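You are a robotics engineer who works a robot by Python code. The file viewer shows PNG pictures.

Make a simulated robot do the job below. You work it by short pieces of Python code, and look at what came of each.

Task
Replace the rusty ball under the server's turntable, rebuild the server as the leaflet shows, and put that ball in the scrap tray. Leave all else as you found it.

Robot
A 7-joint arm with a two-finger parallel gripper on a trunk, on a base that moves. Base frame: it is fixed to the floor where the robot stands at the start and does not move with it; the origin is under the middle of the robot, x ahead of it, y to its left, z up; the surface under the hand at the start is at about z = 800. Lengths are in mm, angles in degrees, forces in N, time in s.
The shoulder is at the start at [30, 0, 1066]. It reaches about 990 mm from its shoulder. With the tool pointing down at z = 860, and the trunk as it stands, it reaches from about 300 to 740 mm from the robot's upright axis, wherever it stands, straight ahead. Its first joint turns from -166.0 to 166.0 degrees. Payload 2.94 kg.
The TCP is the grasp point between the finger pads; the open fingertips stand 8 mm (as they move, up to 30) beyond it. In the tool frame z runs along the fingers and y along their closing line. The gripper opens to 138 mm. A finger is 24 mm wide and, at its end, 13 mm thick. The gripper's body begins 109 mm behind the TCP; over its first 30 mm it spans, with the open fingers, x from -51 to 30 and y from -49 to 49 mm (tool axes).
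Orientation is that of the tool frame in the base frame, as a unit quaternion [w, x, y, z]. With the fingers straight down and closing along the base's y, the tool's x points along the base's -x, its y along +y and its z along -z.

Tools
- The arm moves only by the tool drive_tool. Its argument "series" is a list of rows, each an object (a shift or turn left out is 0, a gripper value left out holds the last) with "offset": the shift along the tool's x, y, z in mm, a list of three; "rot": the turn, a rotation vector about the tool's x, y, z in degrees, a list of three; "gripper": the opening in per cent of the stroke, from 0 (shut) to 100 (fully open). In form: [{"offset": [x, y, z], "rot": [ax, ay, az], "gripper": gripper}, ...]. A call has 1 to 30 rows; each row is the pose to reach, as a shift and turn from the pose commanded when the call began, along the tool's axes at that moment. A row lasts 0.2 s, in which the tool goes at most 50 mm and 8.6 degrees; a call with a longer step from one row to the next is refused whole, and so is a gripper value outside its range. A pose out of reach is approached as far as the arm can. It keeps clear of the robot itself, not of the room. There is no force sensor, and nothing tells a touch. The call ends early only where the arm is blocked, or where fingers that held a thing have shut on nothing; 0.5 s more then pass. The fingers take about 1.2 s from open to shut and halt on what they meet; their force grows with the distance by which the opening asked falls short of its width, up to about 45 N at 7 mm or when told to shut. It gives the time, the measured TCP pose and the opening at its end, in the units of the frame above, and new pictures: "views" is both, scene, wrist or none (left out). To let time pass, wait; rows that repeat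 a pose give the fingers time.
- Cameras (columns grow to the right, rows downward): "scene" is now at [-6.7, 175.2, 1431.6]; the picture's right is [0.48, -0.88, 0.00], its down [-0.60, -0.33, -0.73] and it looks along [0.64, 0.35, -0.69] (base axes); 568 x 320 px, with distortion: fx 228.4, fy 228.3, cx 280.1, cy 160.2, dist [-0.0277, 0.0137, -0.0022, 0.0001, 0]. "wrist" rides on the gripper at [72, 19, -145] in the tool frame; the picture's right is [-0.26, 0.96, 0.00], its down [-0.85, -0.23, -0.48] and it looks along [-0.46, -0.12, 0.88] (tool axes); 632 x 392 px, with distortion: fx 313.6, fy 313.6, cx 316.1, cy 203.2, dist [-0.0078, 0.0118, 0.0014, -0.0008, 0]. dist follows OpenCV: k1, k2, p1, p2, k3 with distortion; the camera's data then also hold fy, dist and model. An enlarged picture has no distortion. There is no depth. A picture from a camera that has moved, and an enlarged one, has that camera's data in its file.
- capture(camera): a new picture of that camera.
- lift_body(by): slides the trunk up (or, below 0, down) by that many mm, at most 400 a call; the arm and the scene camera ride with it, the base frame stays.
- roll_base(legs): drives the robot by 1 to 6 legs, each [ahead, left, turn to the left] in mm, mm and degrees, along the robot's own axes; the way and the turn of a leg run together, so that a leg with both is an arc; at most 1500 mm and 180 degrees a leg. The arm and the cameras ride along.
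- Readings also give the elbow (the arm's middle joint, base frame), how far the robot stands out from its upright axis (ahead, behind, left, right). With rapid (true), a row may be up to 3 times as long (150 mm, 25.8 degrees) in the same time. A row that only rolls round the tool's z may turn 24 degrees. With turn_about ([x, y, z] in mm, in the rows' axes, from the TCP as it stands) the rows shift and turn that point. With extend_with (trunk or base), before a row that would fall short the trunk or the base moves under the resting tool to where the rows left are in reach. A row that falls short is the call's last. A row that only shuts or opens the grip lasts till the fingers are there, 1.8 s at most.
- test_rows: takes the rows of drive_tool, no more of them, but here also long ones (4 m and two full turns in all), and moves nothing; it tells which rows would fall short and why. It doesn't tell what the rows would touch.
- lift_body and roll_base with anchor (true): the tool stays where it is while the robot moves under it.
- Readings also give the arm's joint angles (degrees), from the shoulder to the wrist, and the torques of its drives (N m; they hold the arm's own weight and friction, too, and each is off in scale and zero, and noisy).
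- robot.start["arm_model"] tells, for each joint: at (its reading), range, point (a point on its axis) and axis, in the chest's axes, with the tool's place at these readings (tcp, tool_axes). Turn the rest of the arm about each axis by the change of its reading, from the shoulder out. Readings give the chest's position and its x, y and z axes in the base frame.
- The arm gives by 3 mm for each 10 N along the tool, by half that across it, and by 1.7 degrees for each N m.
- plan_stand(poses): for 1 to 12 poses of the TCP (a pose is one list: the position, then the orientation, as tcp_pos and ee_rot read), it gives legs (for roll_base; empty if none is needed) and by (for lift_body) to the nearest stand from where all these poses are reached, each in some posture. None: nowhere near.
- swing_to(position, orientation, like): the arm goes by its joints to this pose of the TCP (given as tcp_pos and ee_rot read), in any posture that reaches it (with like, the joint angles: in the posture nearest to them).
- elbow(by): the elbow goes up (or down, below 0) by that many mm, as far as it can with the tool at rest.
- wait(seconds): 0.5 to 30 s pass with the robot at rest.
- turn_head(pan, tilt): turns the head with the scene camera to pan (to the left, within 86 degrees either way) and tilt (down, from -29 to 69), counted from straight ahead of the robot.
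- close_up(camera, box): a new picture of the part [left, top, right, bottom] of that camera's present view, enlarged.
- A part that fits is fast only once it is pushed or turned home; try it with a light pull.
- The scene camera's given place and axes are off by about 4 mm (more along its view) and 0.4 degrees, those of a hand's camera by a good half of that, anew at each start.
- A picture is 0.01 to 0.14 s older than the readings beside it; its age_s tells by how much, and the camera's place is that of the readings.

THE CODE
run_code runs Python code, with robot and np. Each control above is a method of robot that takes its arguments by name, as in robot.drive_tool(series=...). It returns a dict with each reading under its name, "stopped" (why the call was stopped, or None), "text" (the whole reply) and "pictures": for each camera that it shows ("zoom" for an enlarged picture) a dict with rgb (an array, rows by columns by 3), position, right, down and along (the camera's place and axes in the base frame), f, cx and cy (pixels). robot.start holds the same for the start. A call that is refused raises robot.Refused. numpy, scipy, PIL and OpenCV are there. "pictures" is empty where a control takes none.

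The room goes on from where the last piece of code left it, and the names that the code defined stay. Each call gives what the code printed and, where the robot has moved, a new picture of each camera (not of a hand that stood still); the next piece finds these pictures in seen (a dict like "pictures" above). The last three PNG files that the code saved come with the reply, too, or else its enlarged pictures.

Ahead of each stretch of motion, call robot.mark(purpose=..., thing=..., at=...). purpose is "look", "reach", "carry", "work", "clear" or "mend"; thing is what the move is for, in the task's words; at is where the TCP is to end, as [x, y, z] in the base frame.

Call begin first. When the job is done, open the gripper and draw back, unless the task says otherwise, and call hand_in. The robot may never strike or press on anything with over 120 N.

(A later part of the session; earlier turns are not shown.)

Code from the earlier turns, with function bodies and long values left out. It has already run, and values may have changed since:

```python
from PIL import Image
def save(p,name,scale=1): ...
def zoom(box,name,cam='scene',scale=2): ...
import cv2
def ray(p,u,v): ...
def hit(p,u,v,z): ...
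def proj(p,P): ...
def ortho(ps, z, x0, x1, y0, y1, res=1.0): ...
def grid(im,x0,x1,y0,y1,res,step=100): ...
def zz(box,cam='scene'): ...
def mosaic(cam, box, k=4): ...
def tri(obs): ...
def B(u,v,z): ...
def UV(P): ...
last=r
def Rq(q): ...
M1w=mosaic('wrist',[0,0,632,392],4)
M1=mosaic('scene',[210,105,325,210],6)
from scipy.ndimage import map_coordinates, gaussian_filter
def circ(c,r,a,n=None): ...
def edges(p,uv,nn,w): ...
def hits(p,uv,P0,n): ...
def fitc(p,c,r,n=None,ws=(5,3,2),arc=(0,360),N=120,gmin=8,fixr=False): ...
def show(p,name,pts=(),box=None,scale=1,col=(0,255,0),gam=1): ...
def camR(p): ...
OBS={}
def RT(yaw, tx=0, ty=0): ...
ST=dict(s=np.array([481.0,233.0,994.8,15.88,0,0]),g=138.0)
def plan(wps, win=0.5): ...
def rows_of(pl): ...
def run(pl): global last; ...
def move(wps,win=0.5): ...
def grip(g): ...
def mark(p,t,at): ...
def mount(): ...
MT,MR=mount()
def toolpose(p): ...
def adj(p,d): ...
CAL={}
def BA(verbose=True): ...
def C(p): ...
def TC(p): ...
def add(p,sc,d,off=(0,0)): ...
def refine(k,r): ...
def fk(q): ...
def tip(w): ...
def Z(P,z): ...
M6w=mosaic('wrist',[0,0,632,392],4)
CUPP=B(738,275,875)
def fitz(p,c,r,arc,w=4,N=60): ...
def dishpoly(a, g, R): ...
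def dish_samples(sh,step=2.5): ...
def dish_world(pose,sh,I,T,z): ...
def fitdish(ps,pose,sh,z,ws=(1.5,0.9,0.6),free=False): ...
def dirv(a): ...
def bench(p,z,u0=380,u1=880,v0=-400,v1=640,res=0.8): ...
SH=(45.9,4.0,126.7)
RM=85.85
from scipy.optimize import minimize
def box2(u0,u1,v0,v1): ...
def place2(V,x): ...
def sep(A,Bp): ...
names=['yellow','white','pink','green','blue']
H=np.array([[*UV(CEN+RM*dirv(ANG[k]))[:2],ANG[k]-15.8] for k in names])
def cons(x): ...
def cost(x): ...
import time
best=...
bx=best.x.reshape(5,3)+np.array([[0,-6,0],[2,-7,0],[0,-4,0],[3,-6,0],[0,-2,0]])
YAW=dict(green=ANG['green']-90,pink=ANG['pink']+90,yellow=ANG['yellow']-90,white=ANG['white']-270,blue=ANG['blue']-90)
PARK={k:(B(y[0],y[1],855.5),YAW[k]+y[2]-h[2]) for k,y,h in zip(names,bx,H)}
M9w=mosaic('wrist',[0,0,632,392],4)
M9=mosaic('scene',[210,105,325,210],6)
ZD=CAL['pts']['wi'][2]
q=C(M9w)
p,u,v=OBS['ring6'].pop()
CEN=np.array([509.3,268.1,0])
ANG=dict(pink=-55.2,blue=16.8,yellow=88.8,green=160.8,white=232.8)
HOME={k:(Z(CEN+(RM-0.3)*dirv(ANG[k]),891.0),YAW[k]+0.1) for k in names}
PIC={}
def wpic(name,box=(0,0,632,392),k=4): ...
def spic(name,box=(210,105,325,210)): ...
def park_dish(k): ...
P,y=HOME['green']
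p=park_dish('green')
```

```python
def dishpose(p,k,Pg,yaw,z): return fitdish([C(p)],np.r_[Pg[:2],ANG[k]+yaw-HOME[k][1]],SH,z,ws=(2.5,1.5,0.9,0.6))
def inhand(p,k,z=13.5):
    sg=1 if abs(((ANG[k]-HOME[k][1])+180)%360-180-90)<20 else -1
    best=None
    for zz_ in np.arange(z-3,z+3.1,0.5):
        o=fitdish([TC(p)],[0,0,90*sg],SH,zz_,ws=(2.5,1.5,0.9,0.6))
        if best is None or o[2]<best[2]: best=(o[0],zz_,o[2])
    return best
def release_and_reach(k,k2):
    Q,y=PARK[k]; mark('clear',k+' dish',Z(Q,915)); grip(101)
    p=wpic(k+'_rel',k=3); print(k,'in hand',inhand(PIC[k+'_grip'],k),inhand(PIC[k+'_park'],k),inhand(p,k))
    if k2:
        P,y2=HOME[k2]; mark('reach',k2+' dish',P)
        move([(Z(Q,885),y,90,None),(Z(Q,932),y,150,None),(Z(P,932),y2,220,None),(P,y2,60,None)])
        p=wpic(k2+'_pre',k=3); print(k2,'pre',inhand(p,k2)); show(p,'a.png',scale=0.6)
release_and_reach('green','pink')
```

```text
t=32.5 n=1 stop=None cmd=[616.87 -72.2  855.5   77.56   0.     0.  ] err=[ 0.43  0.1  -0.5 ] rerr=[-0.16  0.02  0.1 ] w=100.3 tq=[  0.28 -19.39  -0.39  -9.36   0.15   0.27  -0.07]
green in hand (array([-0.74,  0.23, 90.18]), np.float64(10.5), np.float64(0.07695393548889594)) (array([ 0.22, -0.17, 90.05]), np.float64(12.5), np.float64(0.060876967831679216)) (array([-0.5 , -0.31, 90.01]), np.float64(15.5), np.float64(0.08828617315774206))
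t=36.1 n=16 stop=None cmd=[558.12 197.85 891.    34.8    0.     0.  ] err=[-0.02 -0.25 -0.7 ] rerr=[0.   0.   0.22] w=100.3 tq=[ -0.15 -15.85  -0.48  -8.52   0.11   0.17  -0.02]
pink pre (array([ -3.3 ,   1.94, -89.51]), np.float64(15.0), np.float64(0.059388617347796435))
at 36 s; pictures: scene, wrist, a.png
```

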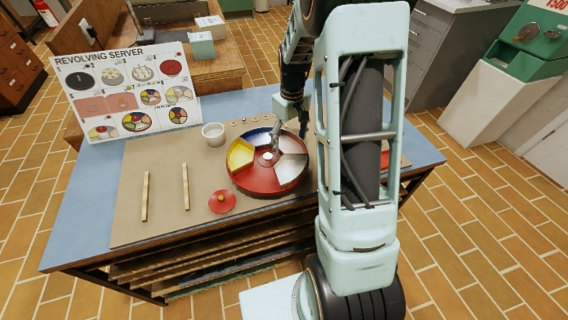

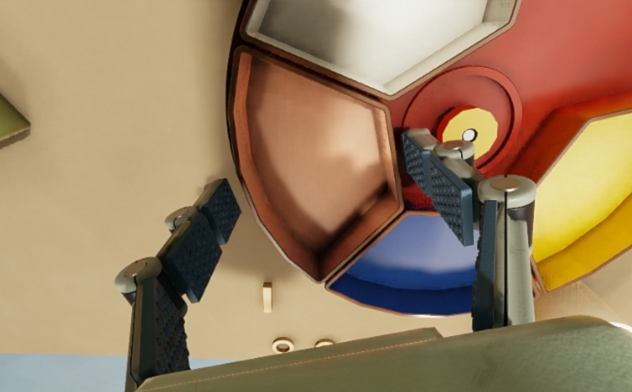

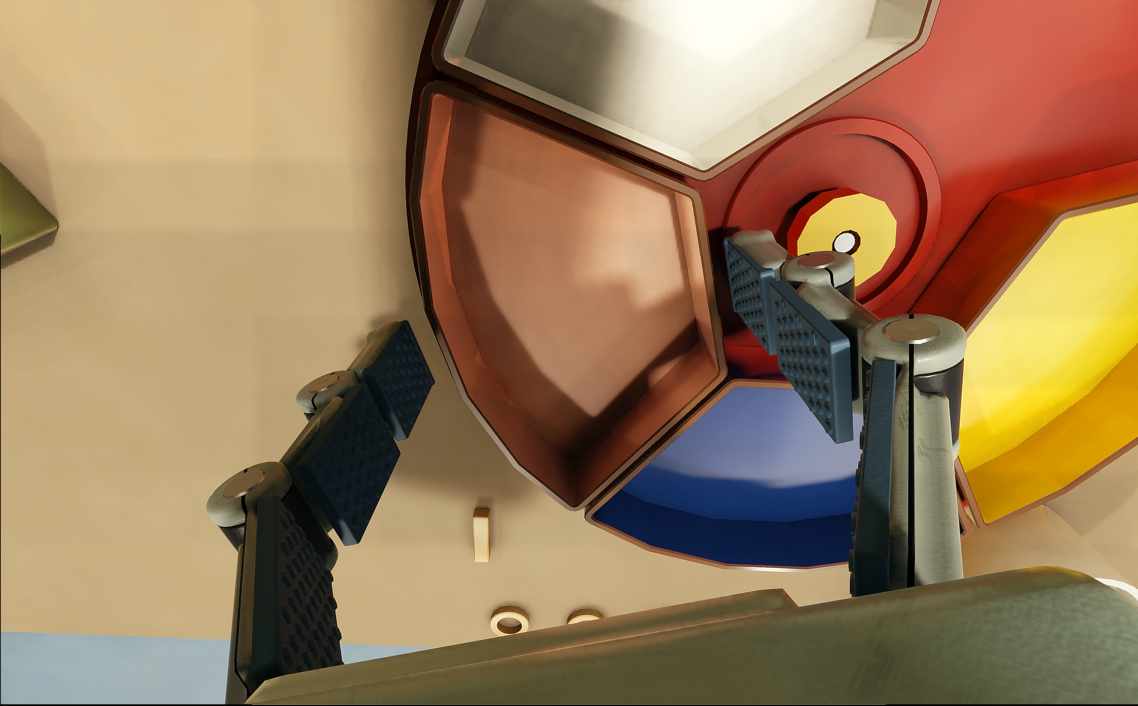

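```python
SHO=(43.1,1.2,129.5)
_I,_T=dish_samples(SH,2.0)
def dscore(p,x,sig):
    key='sm%.1f'%sig
    if key not in p: p[key]=cv2.GaussianBlur(np.sqrt(p['rgb'].astype(np.float32)/255)*255,(0,0),sig)
    P,D=dish_world(x[:3],SH,_I,_T,x[3]); Nn=np.c_[D[:,1],-D[:,0],D[:,2]]; s=0
    for off,wt in ((0,1),(2.8,0.8)):
        uv=proj(p,P+Nn*off); t=proj(p,P+Nn*off+D*0.1)-uv; nn=np.stack([t[:,1],-t[:,0]],1); nn*=max(sig,1)/np.linalg.norm(nn,axis=1)[:,None]
        pts=np.stack([uv+nn,uv-nn]); c=np.stack([map_coordinates(p[key][...,i],[pts[...,1],pts[...,0]],order=1,mode='nearest') for i in range(3)],-1)
        s+=wt*np.sqrt(np.linalg.norm(c[0]-c[1],axis=1)+1).mean()
    return s
def fitd(p,x0,freez=False,rng_=3):
    x0=np.array(x0,float); c=[]
    for dx in np.arange(-rng_,rng_+.1,0.5):
        for dy in np.arange(-rng_,rng_+.1,0.5):
            for da in (-1,-.5,0,.5,1): x=x0+[dx,dy,da,0]; c.append((dscore(p,x,1.5),x))
    c.sort(key=lambda t:-t[0]); out=[]; n=4 if freez else 3
    for _,x in c[:4]:
        s=minimize(lambda y:-dscore(p,np.r_[y,x[n:]],1.0),x[:n],method='Nelder-Mead',options=dict(initial_simplex=x[:n]+np.r_[np.zeros((1,n)),np.eye(n)*0.3],xatol=0.02,fatol=1e-4)); out.append((s.fun,np.r_[s.x,x[n:]]))
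    return min(out,key=lambda t:t[0])[1]
def dpts(p,x): P,D=dish_world(x[:3],SH,_I,_T,x[3]); return np.r_[proj(p,P),proj(p,P+2.8*np.c_[D[:,1],-D[:,0],D[:,2]])]
def inhand(p,k,z=13.3,freez=True):
    sg=1 if abs(((ANG[k]-HOME[k][1])+180)%360-180-90)<20 else -1
    return fitd(TC(p),[0,0,90*sg,z],freez)
t0=time.time()
for n in ('green_grip','green_park','green_rel','pink_pre'):
    x=inhand(PIC[n],n.split('_')[0]); print(n,x)
print(time.time()-t0)
show(PIC[n],'a.png',[dpts(TC(PIC[n]),x)],box=(650,100,1300,900),scale=1.6,gam=0.7)
```

```text
green_grip [ 0.47 -0.12 90.13 13.33]
green_park [ 0.43 -0.04 90.   13.39]
green_rel [ 1.06 -0.46 89.98 14.01]
pink_pre [  1.79   1.69 -89.59  12.68]
2.0459818840026855
at 36 s; pictures: a.png
```

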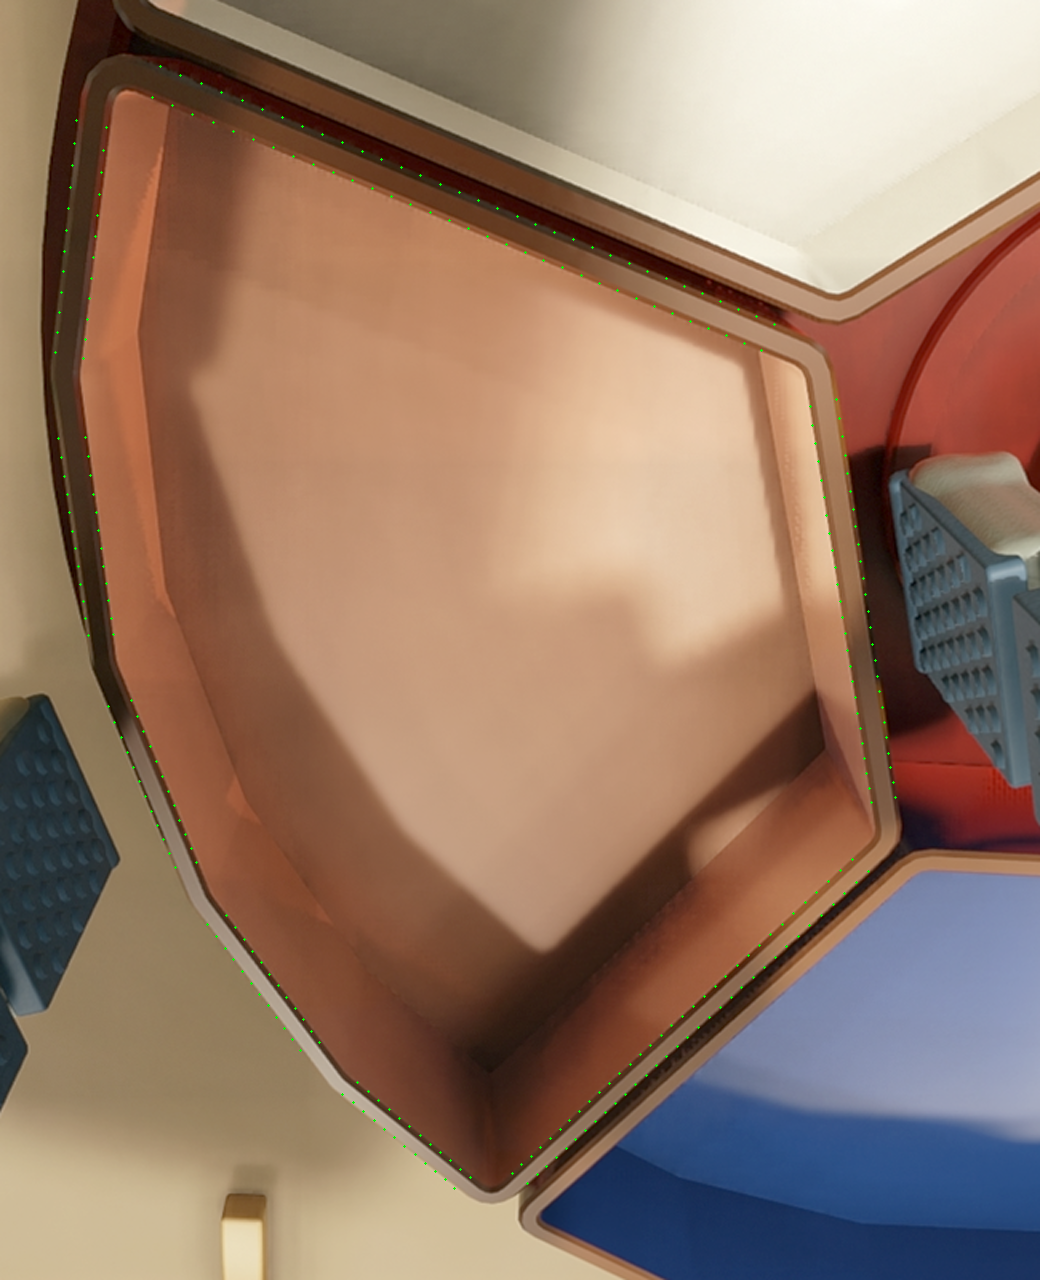

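```python
p=PIC['pink_pre']; q=C(p); print(toolpose(p)[0]-ST['s'][:3],(toolpose(p)[1]*RT(*ST['s'][3:]).inv()).as_rotvec(degrees=True))
def cen(x): return x[:2]-RM*dirv(x[2])[:2]
def nominal(k,z=877.7): return np.r_[(CEN+RM*dirv(ANG[k]))[:2],ANG[k],z]
s=spic('s_pink')
for k in ('pink','white','blue','yellow','green'):
    for nm,pp in (('now',p),('w1',M1w),('w6',M6w),('w9',M9w),('s1',M1),('snow',s)):
        if k=='green' and 'now' in nm: continue
        x=fitd(C(pp),nominal(k)); print(k,nm,x,cen(x))
print(mount()[0],MT)
show(s,'a.png',scale=1.5)
```

```text
[ 1.27  0.16 -0.86] [-0.03 -0.06  0.2 ]
pink now [556.95 198.32 -55.61 877.7 ] [508.46 269.17]
pink w1 [557.4  197.59 -55.33 877.7 ] [508.57 268.2 ]
pink w6 [557.46 197.56 -55.43 877.7 ] [508.75 268.25]
pink w9 [558.09 200.38 -55.22 877.7 ] [509.12 270.89]
pink s1 [555.97 199.11 -55.89 877.7 ] [507.82 270.18]
pink snow [556.18 197.04 -56.67 877.7 ] [509.01 268.77]
white now [456.66 200.51 232.6  877.7 ] [508.81 268.71]
white w1 [456.95 200.03 232.63 877.7 ] [509.06 268.26]
white w6 [457.17 200.   232.74 877.7 ] [509.15 268.33]
white w9 [457.61 199.75 232.86 877.7 ] [509.44 268.18]
white s1 [457.64 200.37 232.66 877.7 ] [509.71 268.63]
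white snow [456.75 200.91 232.55 877.7 ] [508.96 269.06]
blue now [590.45 291.06  16.04 877.7 ] [507.94 267.34]
blue w1 [590.77 292.82  16.8  877.7 ] [508.58 268.02]
blue w6 [590.67 292.49  17.03 877.7 ] [508.59 267.35]
blue w9 [591.4  292.84  16.95 877.7 ] [509.28 267.82]
blue s1 [589.26 293.6   16.63 877.7 ] [507.   269.02]
blue snow [589.32 294.44  16.66 877.7 ] [507.07 269.83]
yellow now [510.69 353.62  88.71 877.7 ] [508.77 267.79]
yellow w1 [510.73 353.41  88.75 877.7 ] [508.85 267.58]
yellow w6 [510.72 353.06  88.86 877.7 ] [509.01 267.23]
yellow w9 [510.9  353.06  88.57 877.7 ] [508.76 267.24]
yellow s1 [511.51 353.87  88.46 877.7 ] [509.21 268.05]
yellow snow [511.47 354.44  88.33 877.7 ] [508.97 268.63]
green w1 [428.07 296.31 160.52 877.7 ] [509.01 267.68]
green w6 [428.21 296.14 161.05 877.7 ] [509.41 268.26]
green w9 [428.54 295.86 160.75 877.7 ] [509.59 267.56]
green s1 [428.78 297.   160.48 877.7 ] [509.69 268.31]
[  71.28   19.07 -145.24] [  71.71   19.71 -145.22]
at 36 s; pictures: a.png
```

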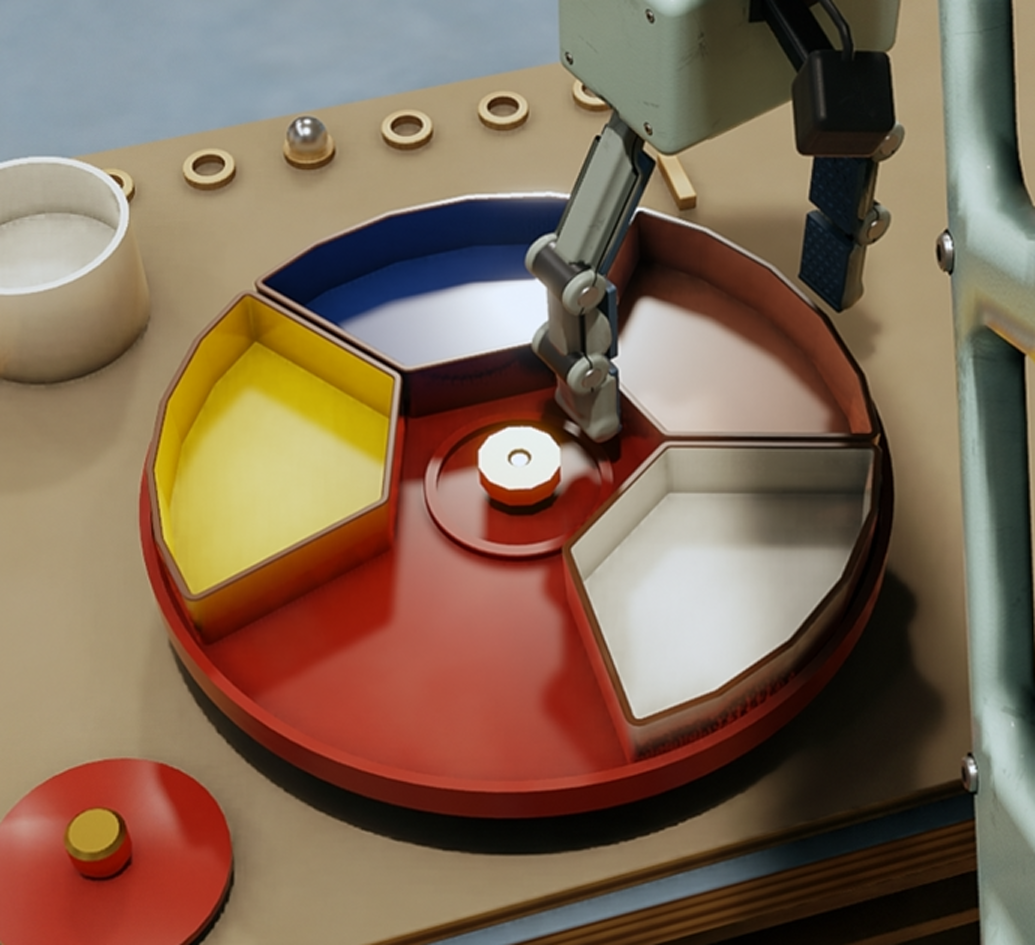

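```python
def grip_at(dtool,g):
    s=ST['s'].copy(); s[:3]+=RT(*s[3:]).apply(dtool)
    if np.linalg.norm(dtool)<0.8: return grip(g)
    return run([(s,ST['g']),(s,g)])
def park_dish(k):
    x=inhand(PIC[k+'_pre'],k); print('pre',x); assert abs(x[1])<4
    grip_at([0,x[1]*0.8,0],79); assert 82<last['grip_width']<88
    P=ST['s'][:3].copy(); y=HOME[k][1]; Q,y2=PARK[k]; Q[2]=855.3
    wpic(k+'_grip',k=3)
    mark('carry',k+' dish',Q)
    move([(Z(P,915),y,60,None),(Z(P,942),y,100,None),(Z(Q,942),y2,220,None),(Z(Q,872),y2,130,None),(Q,y2,45,None)])
    assert 82<last['grip_width']<88
    return wpic(k+'_park',k=3)
CEN=np.array([509.0,268.0,0])
HOME={k:(Z(CEN+(RM-0.3)*dirv(ANG[k])+[-0.6,0.2,0],891.0),YAW[k]) for k in names}
p=park_dish('pink'); show(p,'b.png',scale=0.5)
release_and_reach('pink','yellow')
```

```text
pre [  1.79   1.69 -89.59  12.68]
t=37.7 n=2 stop=None cmd=[557.35 198.96 891.    34.8    0.     0.  ] err=[-0.45  1.04  0.4 ] rerr=[-0.08 -0.14  0.  ] w=85.6 tq=[  0.24 -15.72  -0.21  -8.79   0.12   0.29  -0.09]
t=41.4 n=17 stop=None cmd=[738.58 -10.13 855.3   37.13   0.     0.  ] err=[ 0.12 -0.87  1.1 ] rerr=[ 0.04 -0.11 -0.05] w=85.6 tq=[  0.12 -24.95  -0.41 -10.93   0.14   0.17  -0.09]
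t=42.4 n=1 stop=None cmd=[738.58 -10.13 855.3   37.13   0.     0.  ] err=[ 0.12 -0.87  1.2 ] rerr=[ 0.07 -0.22 -0.05] w=100.4 tq=[  0.2  -23.57  -0.62 -10.4    0.14   0.26  -0.05]
pink in hand [  1.51  -0.   -89.95  13.24] [  1.53   0.02 -90.02  13.26] [  1.53   0.25 -89.8   14.46]
t=46.5 n=19 stop=None cmd=[510.19 353.73 891.    -1.3    0.     0.  ] err=[ 1.41  1.77 -0.7 ] rerr=[ 0.11 -0.   -0.08] w=100.4 tq=[  0.05 -15.55  -0.55  -8.63   0.19   0.12  -0.15]
yellow pre [ 1.48 -0.21 90.1  13.22]
at 46 s; pictures: scene, wrist, b.png, a.png
```

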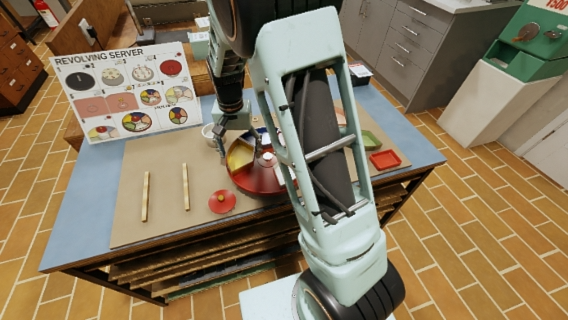

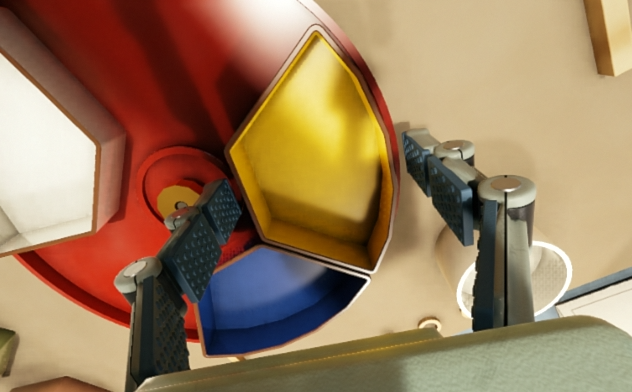

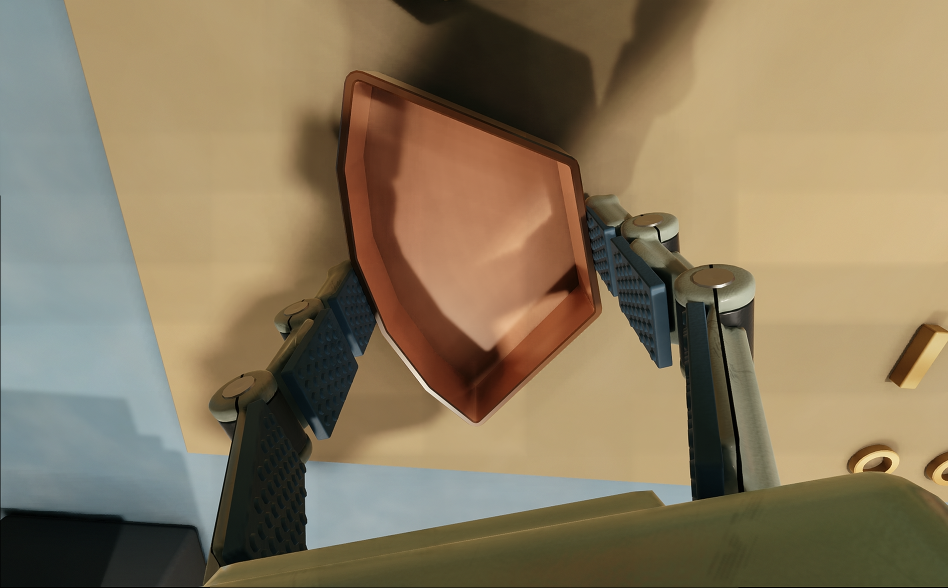

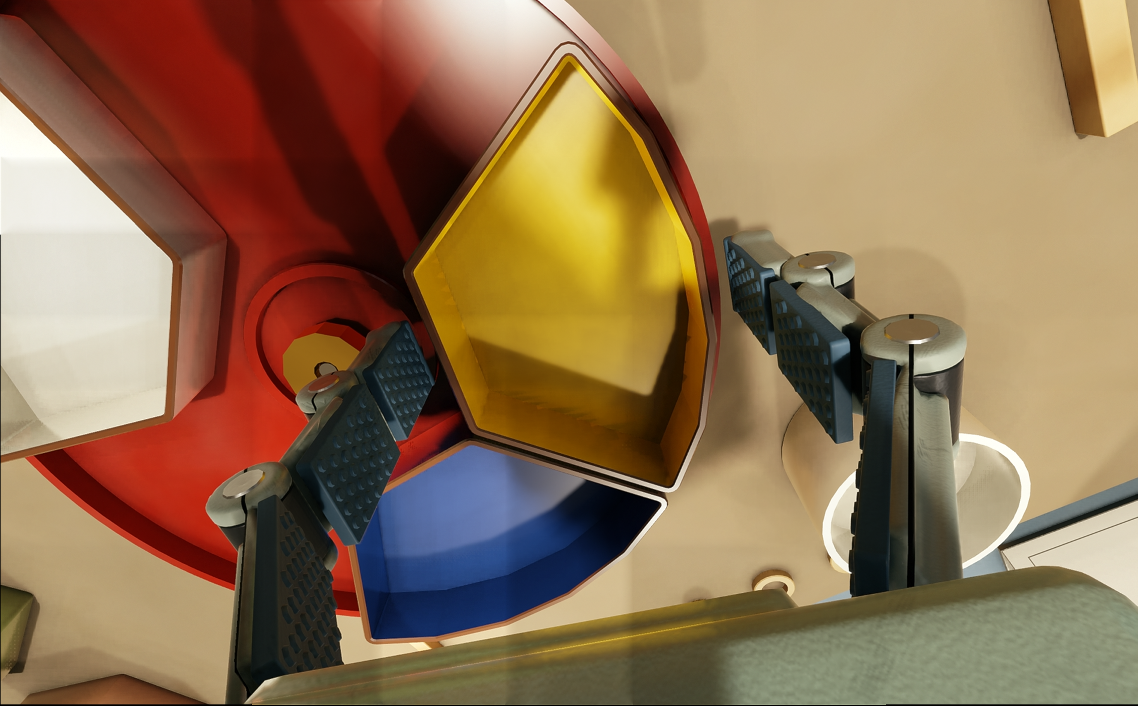

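```python
def park_dish(k):
    x=inhand(PIC[k+'_pre'],k); assert abs(x[1])<4
    grip_at([0,x[1]*0.8,0],79); assert 82<last['grip_width']<88
    P=ST['s'][:3].copy(); y=HOME[k][1]; Q,y2=PARK[k]; Q[2]=854.6
    wpic(k+'_grip',k=3)
    mark('carry',k+' dish',Q)
    move([(Z(P,915),y,60,None),(Z(P,942),y,100,None),(Z(Q,942),y2,220,None),(Z(Q,872),y2,110,None),(Q,y2,45,None)])
    assert 82<last['grip_width']<88
    return wpic(k+'_park',k=3)
p=park_dish('yellow'); show(p,'b.png',scale=0.5)
release_and_reach('yellow','white')
```

```text
t=47.5 n=1 stop=None cmd=[510.19 353.73 891.    -1.3    0.     0.  ] err=[ 1.31  1.77 -0.6 ] rerr=[ 0.12  0.11 -0.08] w=85.7 tq=[  0.31 -15.63  -0.59  -8.6    0.14   0.26  -0.1 ]
t=51.6 n=18 stop=None cmd=[614.37  80.64 854.6   -6.69   0.     0.  ] err=[ 0.23  1.26 -0.3 ] rerr=[-0.24 -0.1   0.04] w=85.7 tq=[  0.14 -19.49  -1.45  -9.22   0.1    0.28   0.  ]
t=52.5 n=1 stop=None cmd=[614.37  80.64 854.6   -6.69   0.     0.  ] err=[ 0.33  1.46 -0.2 ] rerr=[ 0.1  -0.24  0.04] w=100.6 tq=[  0.01 -18.23  -1.28  -8.65   0.18   0.24  -0.08]
yellow in hand [ 1.34 -0.12 90.07 13.24] [ 1.35  0.01 89.93 13.19] [ 1.44  0.1  89.72 14.03]
t=55.6 n=14 stop=None cmd=[456.68 200.06 891.   -37.3    0.     0.  ] err=[ 1.02  0.54 -0.8 ] rerr=[ 0.04  0.11 -0.4 ] w=100.6 tq=[  0.52 -11.06  -0.51  -7.5    0.24   0.14  -0.13]
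white pre [  2.13   1.18 -90.26  12.55]
at 56 s; pictures: scene, wrist, b.png, a.png
```

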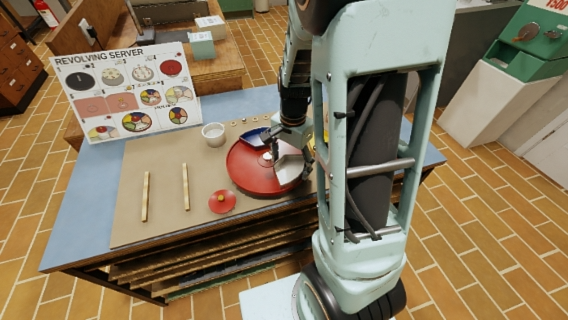

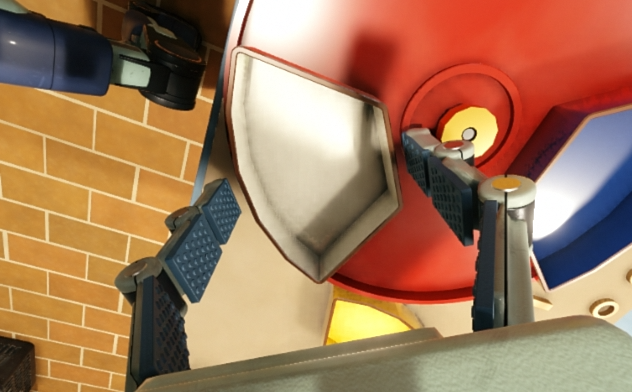

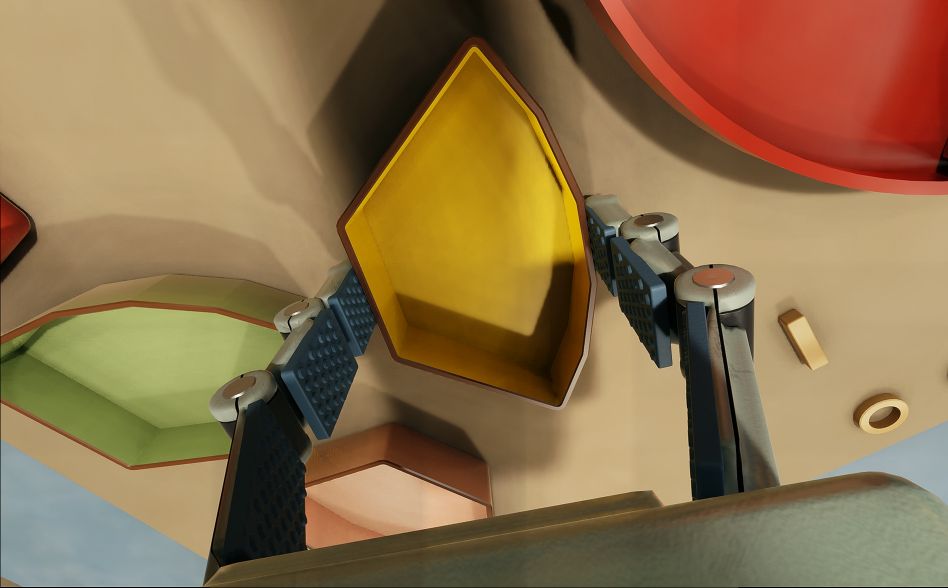

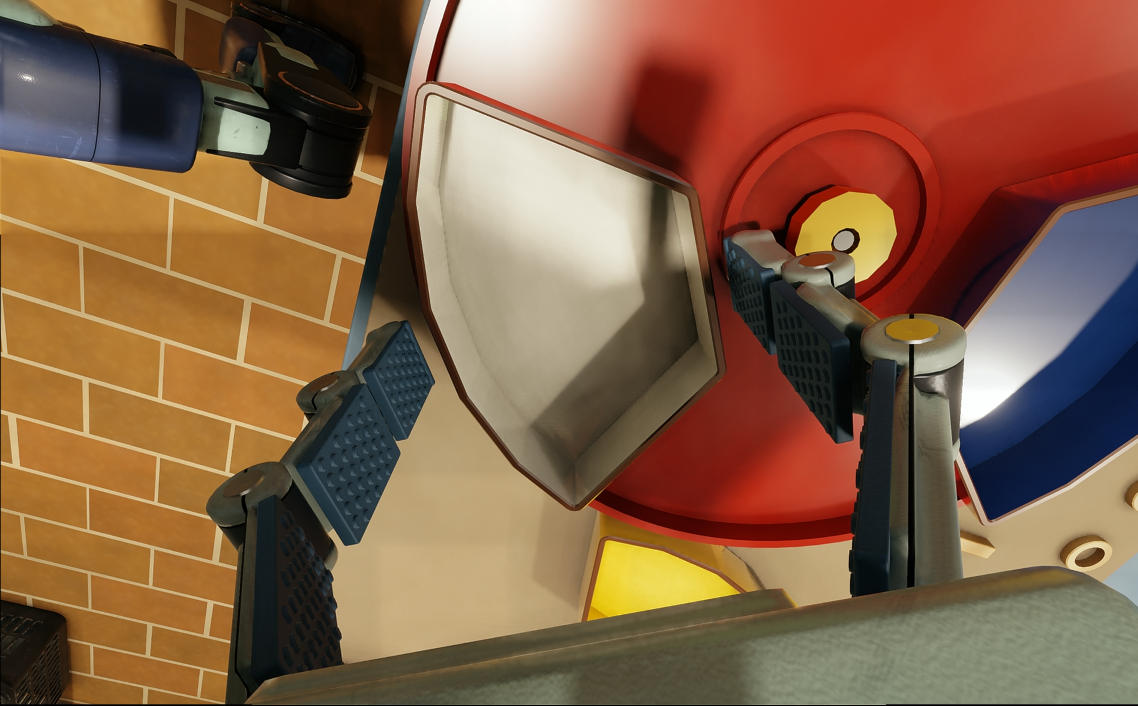

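```python
p=park_dish('white'); show(p,'b.png',scale=0.5)
release_and_reach('white','blue')
p=park_dish('blue'); show(p,'c.png',scale=0.5)
```

```text
t=56.7 n=2 stop=None cmd=[457.25 200.81 891.   -37.3    0.     0.  ] err=[ 0.25 -0.01 -0.1 ] rerr=[-0.15 -0.07 -0.04] w=85.5 tq=[  0.1  -11.39  -0.93  -7.72   0.13   0.29  -0.07]
t=60.2 n=15 stop=None cmd=[488.69  49.86 854.6  -52.41   0.     0.  ] err=[ 0.41 -0.66 -0.4 ] rerr=[ 0.05 -0.15 -0.2 ] w=85.5 tq=[  0.36 -13.54  -1.34  -8.28   0.22   0.14  -0.15]
t=60.7 n=1 stop=None cmd=[488.69  49.86 854.6  -52.41   0.     0.  ] err=[-1.29  0.14 -0.4 ] rerr=[ 0.05 -0.15 -0.2 ] w=100.3 tq=[  0.13 -13.69  -1.46  -7.24   0.17   0.3   -0.08]
white in hand [  2.37  -0.02 -89.77  12.76] [  2.48  -0.02 -89.8   12.6 ] [  2.17   0.14 -89.87  14.3 ]
t=64.4 n=16 stop=None cmd=[590.3  292.93 891.   -73.3    0.     0.  ] err=[-1.5   0.77 -0.7 ] rerr=[ 0.09 -0.07  0.13] w=100.3 tq=[ -0.07 -17.72  -1.89  -8.83   0.12   0.07  -0.04]
blue pre [ 1.55  2.12 90.31 12.74]
t=65.3 n=2 stop=None cmd=[591.92 293.41 891.   -73.3    0.     0.  ] err=[-1.42  0.29 -0.5 ] rerr=[0.07 0.09 0.13] w=85.6 tq=[  0.55 -15.96  -1.64  -8.43   0.22   0.33  -0.06]
t=69.6 n=17 stop=None cmd=[752.02 108.38 854.6  -56.28   0.     0.  ] err=[-2.22  0.42 -1.4 ] rerr=[-0.25  0.26 -0.18] w=85.6 tq=[  0.5  -24.85  -1.66 -10.26   0.24   0.16  -0.12]
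at 70 s; pictures: scene, wrist, b.png, a.png, c.png
```

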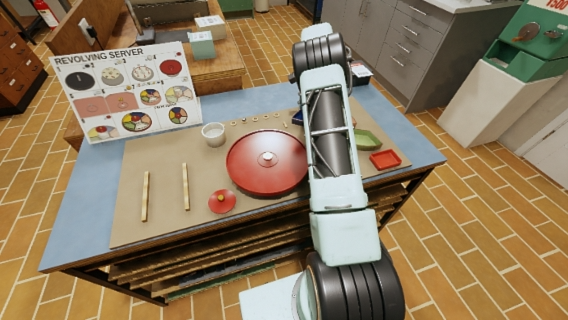

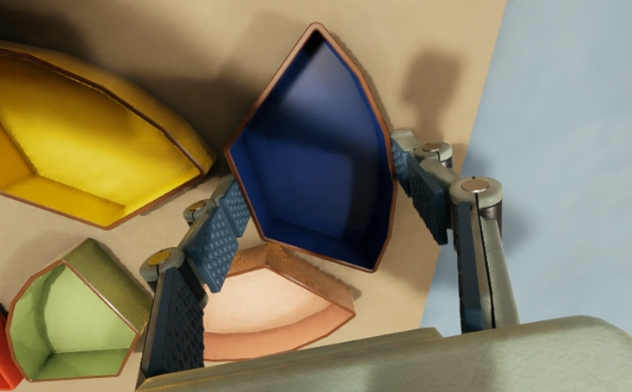

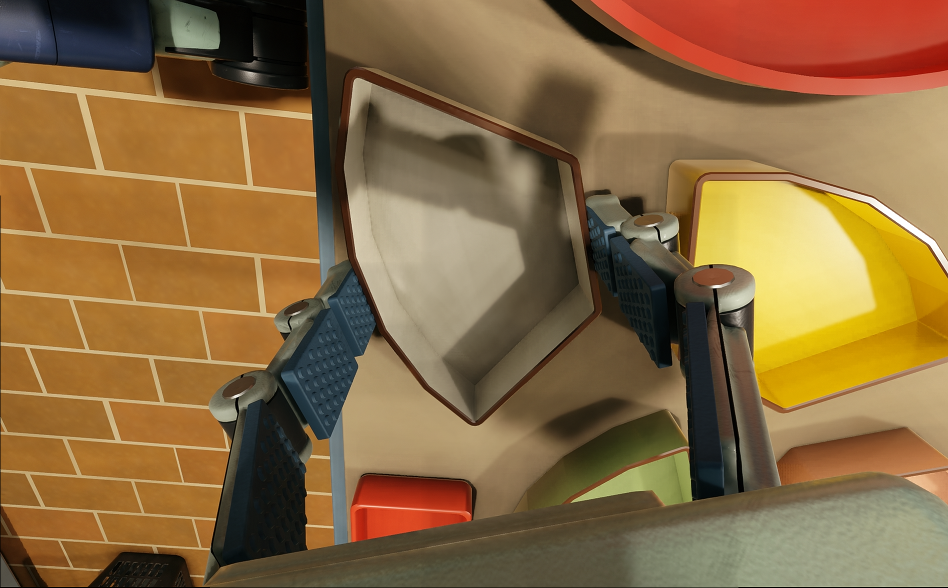

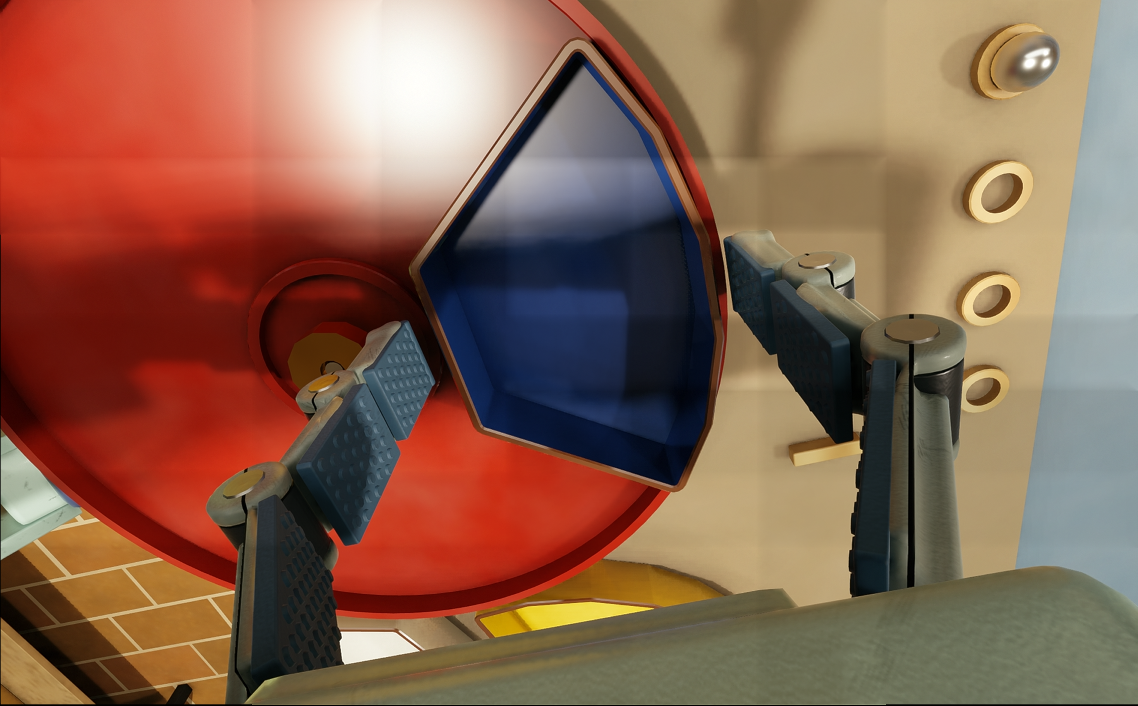

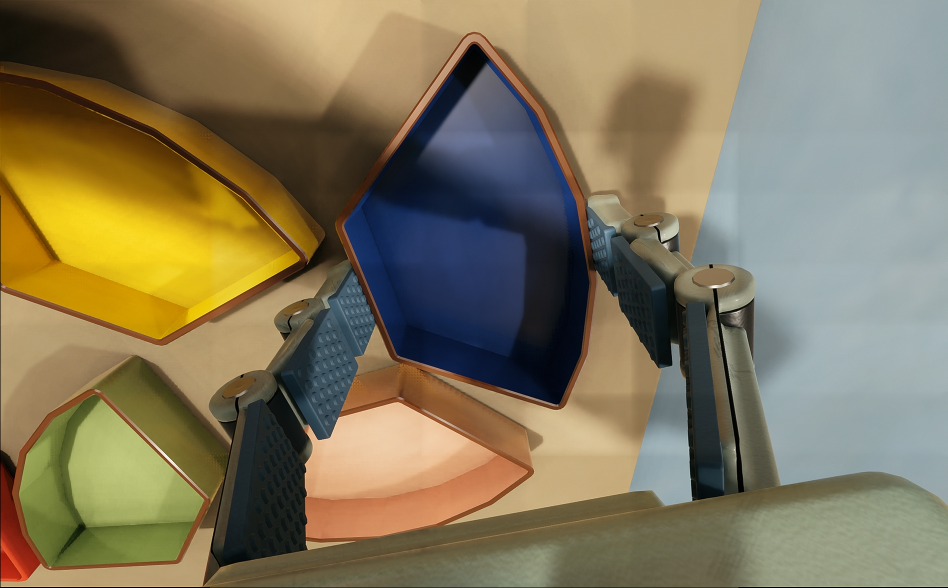

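```python
s=spic('s_bare',(215,115,320,205)); show(s,'a.png',scale=2,gam=0.8)
o=[];o2=[]
for n in ('pink_pre','white_pre','pink_grip','white_grip','s_bare'):
    q=C(PIC[n]); f=fitc(q,Z(CEN,866),3.2,ws=(6,3,2) if n[0]!='s' else (2,1.5),N=60); o.append((q,*f['uv'])); print(n,f['c'],f['r'])
print(tri(o))
tiles=[ortho([C(PIC[n])],866.5,CEN[0]-40,CEN[0]+40,CEN[1]-40,CEN[1]+40,0.125) for n in ('pink_pre','white_pre')]
Image.fromarray(np.hstack(tiles)).save('b.png')
```

```text
pink_pre [508.58 267.81 866.  ] 3.0383894431594727
white_pre [508.15 268.98 866.  ] 3.9406422012159696
pink_grip [509.95 267.86 866.  ] 3.0713203968605396
white_grip [507.99 269.44 866.  ] 3.3568761047836144
s_bare [509.24 268.23 866.  ] 2.7619211425540775
(array([509.37, 268.86, 864.56]), [0.7, 0.4, 0.8, 0.8, 1.0])
at 70 s; pictures: a.png, b.png
```

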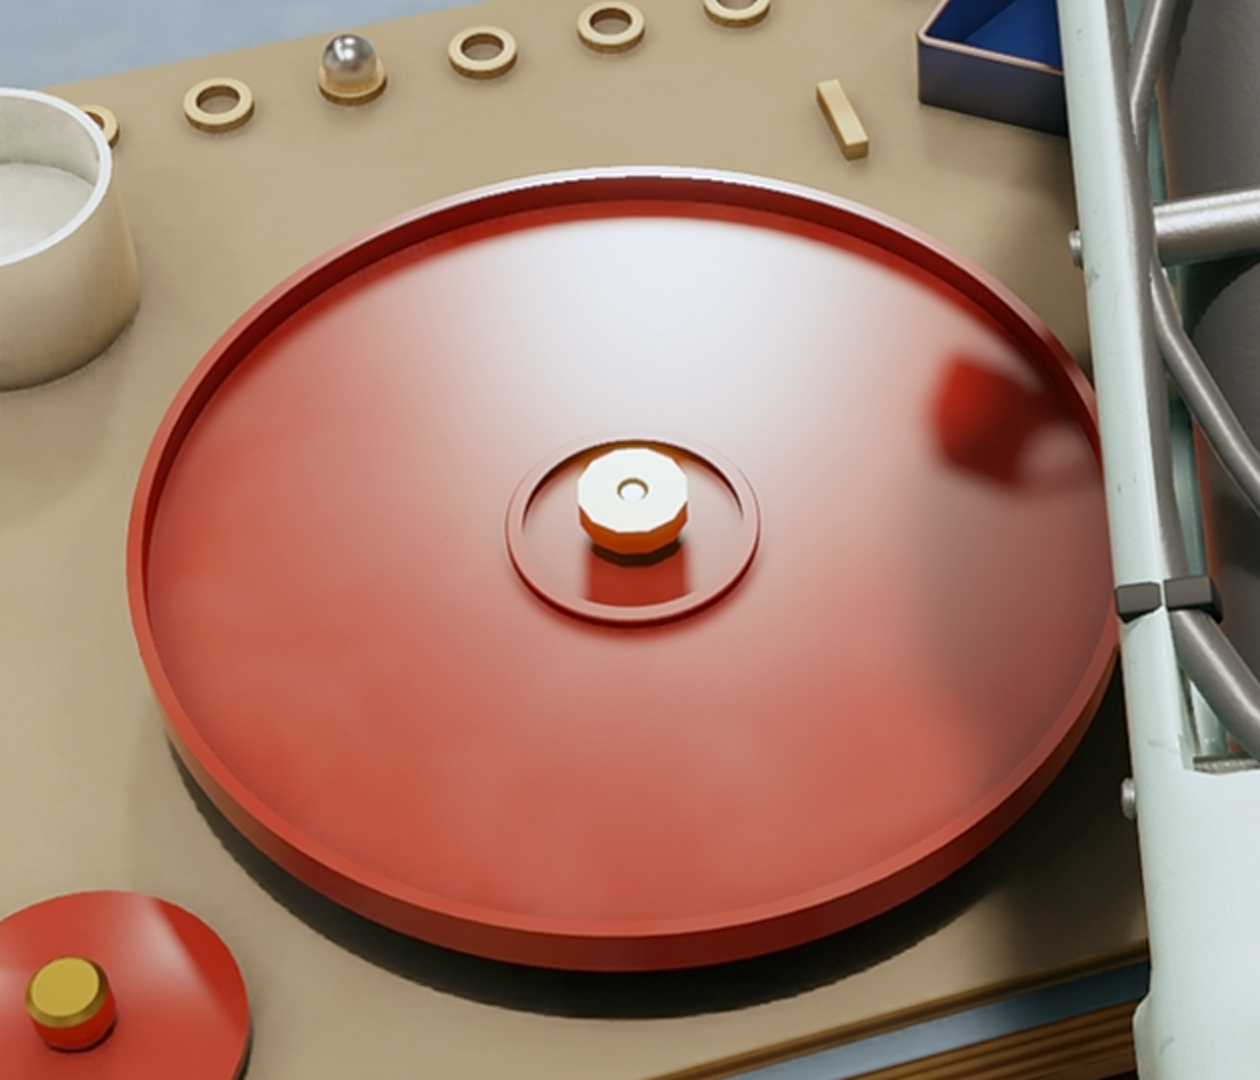

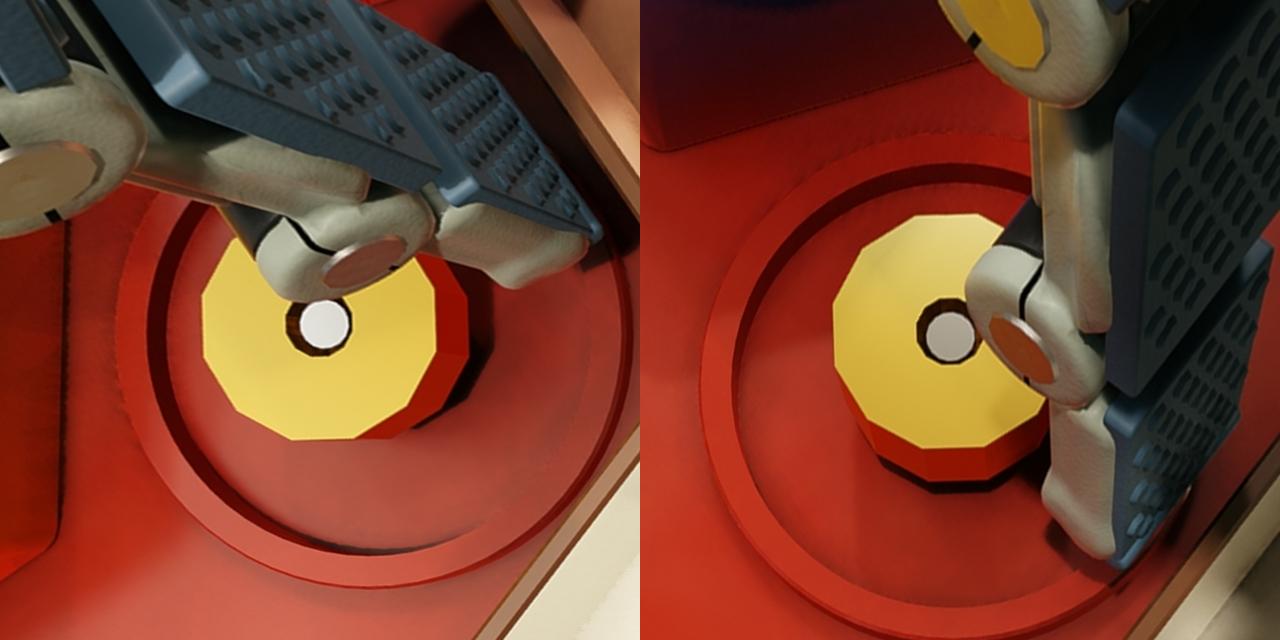

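```python
release_and_reach('blue',None)
Q,y=PARK['blue']; NUTG=np.array([507.8,268.0,889.3])
mark('reach','nut',NUTG)
move([(Z(Q,885),y,90,None),(Z(Q,925),y,150,None),(Z(NUTG,925),0.8,220,44),(NUTG,0.8,55,None)])
p=wpic('nut_pre',(200,60,440,290),6); show(p,'a.png',scale=0.8)
s=spic('s_nutpre',(215,115,320,205)); show(s,'b.png',scale=2,gam=0.8)
```

```text
t=70.4 n=1 stop=None cmd=[752.02 108.38 854.6  -56.28   0.     0.  ] err=[-1.72 -0.58  1.3 ] rerr=[-0.16 -0.3  -0.18] w=100.4 tq=[  0.32 -22.81  -1.79 -10.03   0.16   0.24  -0.1 ]
blue in hand [ 1.9   0.07 90.32 13.04] [ 1.83 -0.13 90.31 13.33] [ 1.51 -0.62 90.18 16.05]
t=73.9 n=16 stop=None cmd=[507.8 268.  889.3   0.8   0.    0. ] err=[-0.1  0.9  1. ] rerr=[ 0.12 -0.11  0.  ] w=44.1 tq=[  0.36 -14.22  -0.55  -8.25   0.17   0.2   -0.07]
at 74 s; pictures: scene, wrist, a.png, b.png
```

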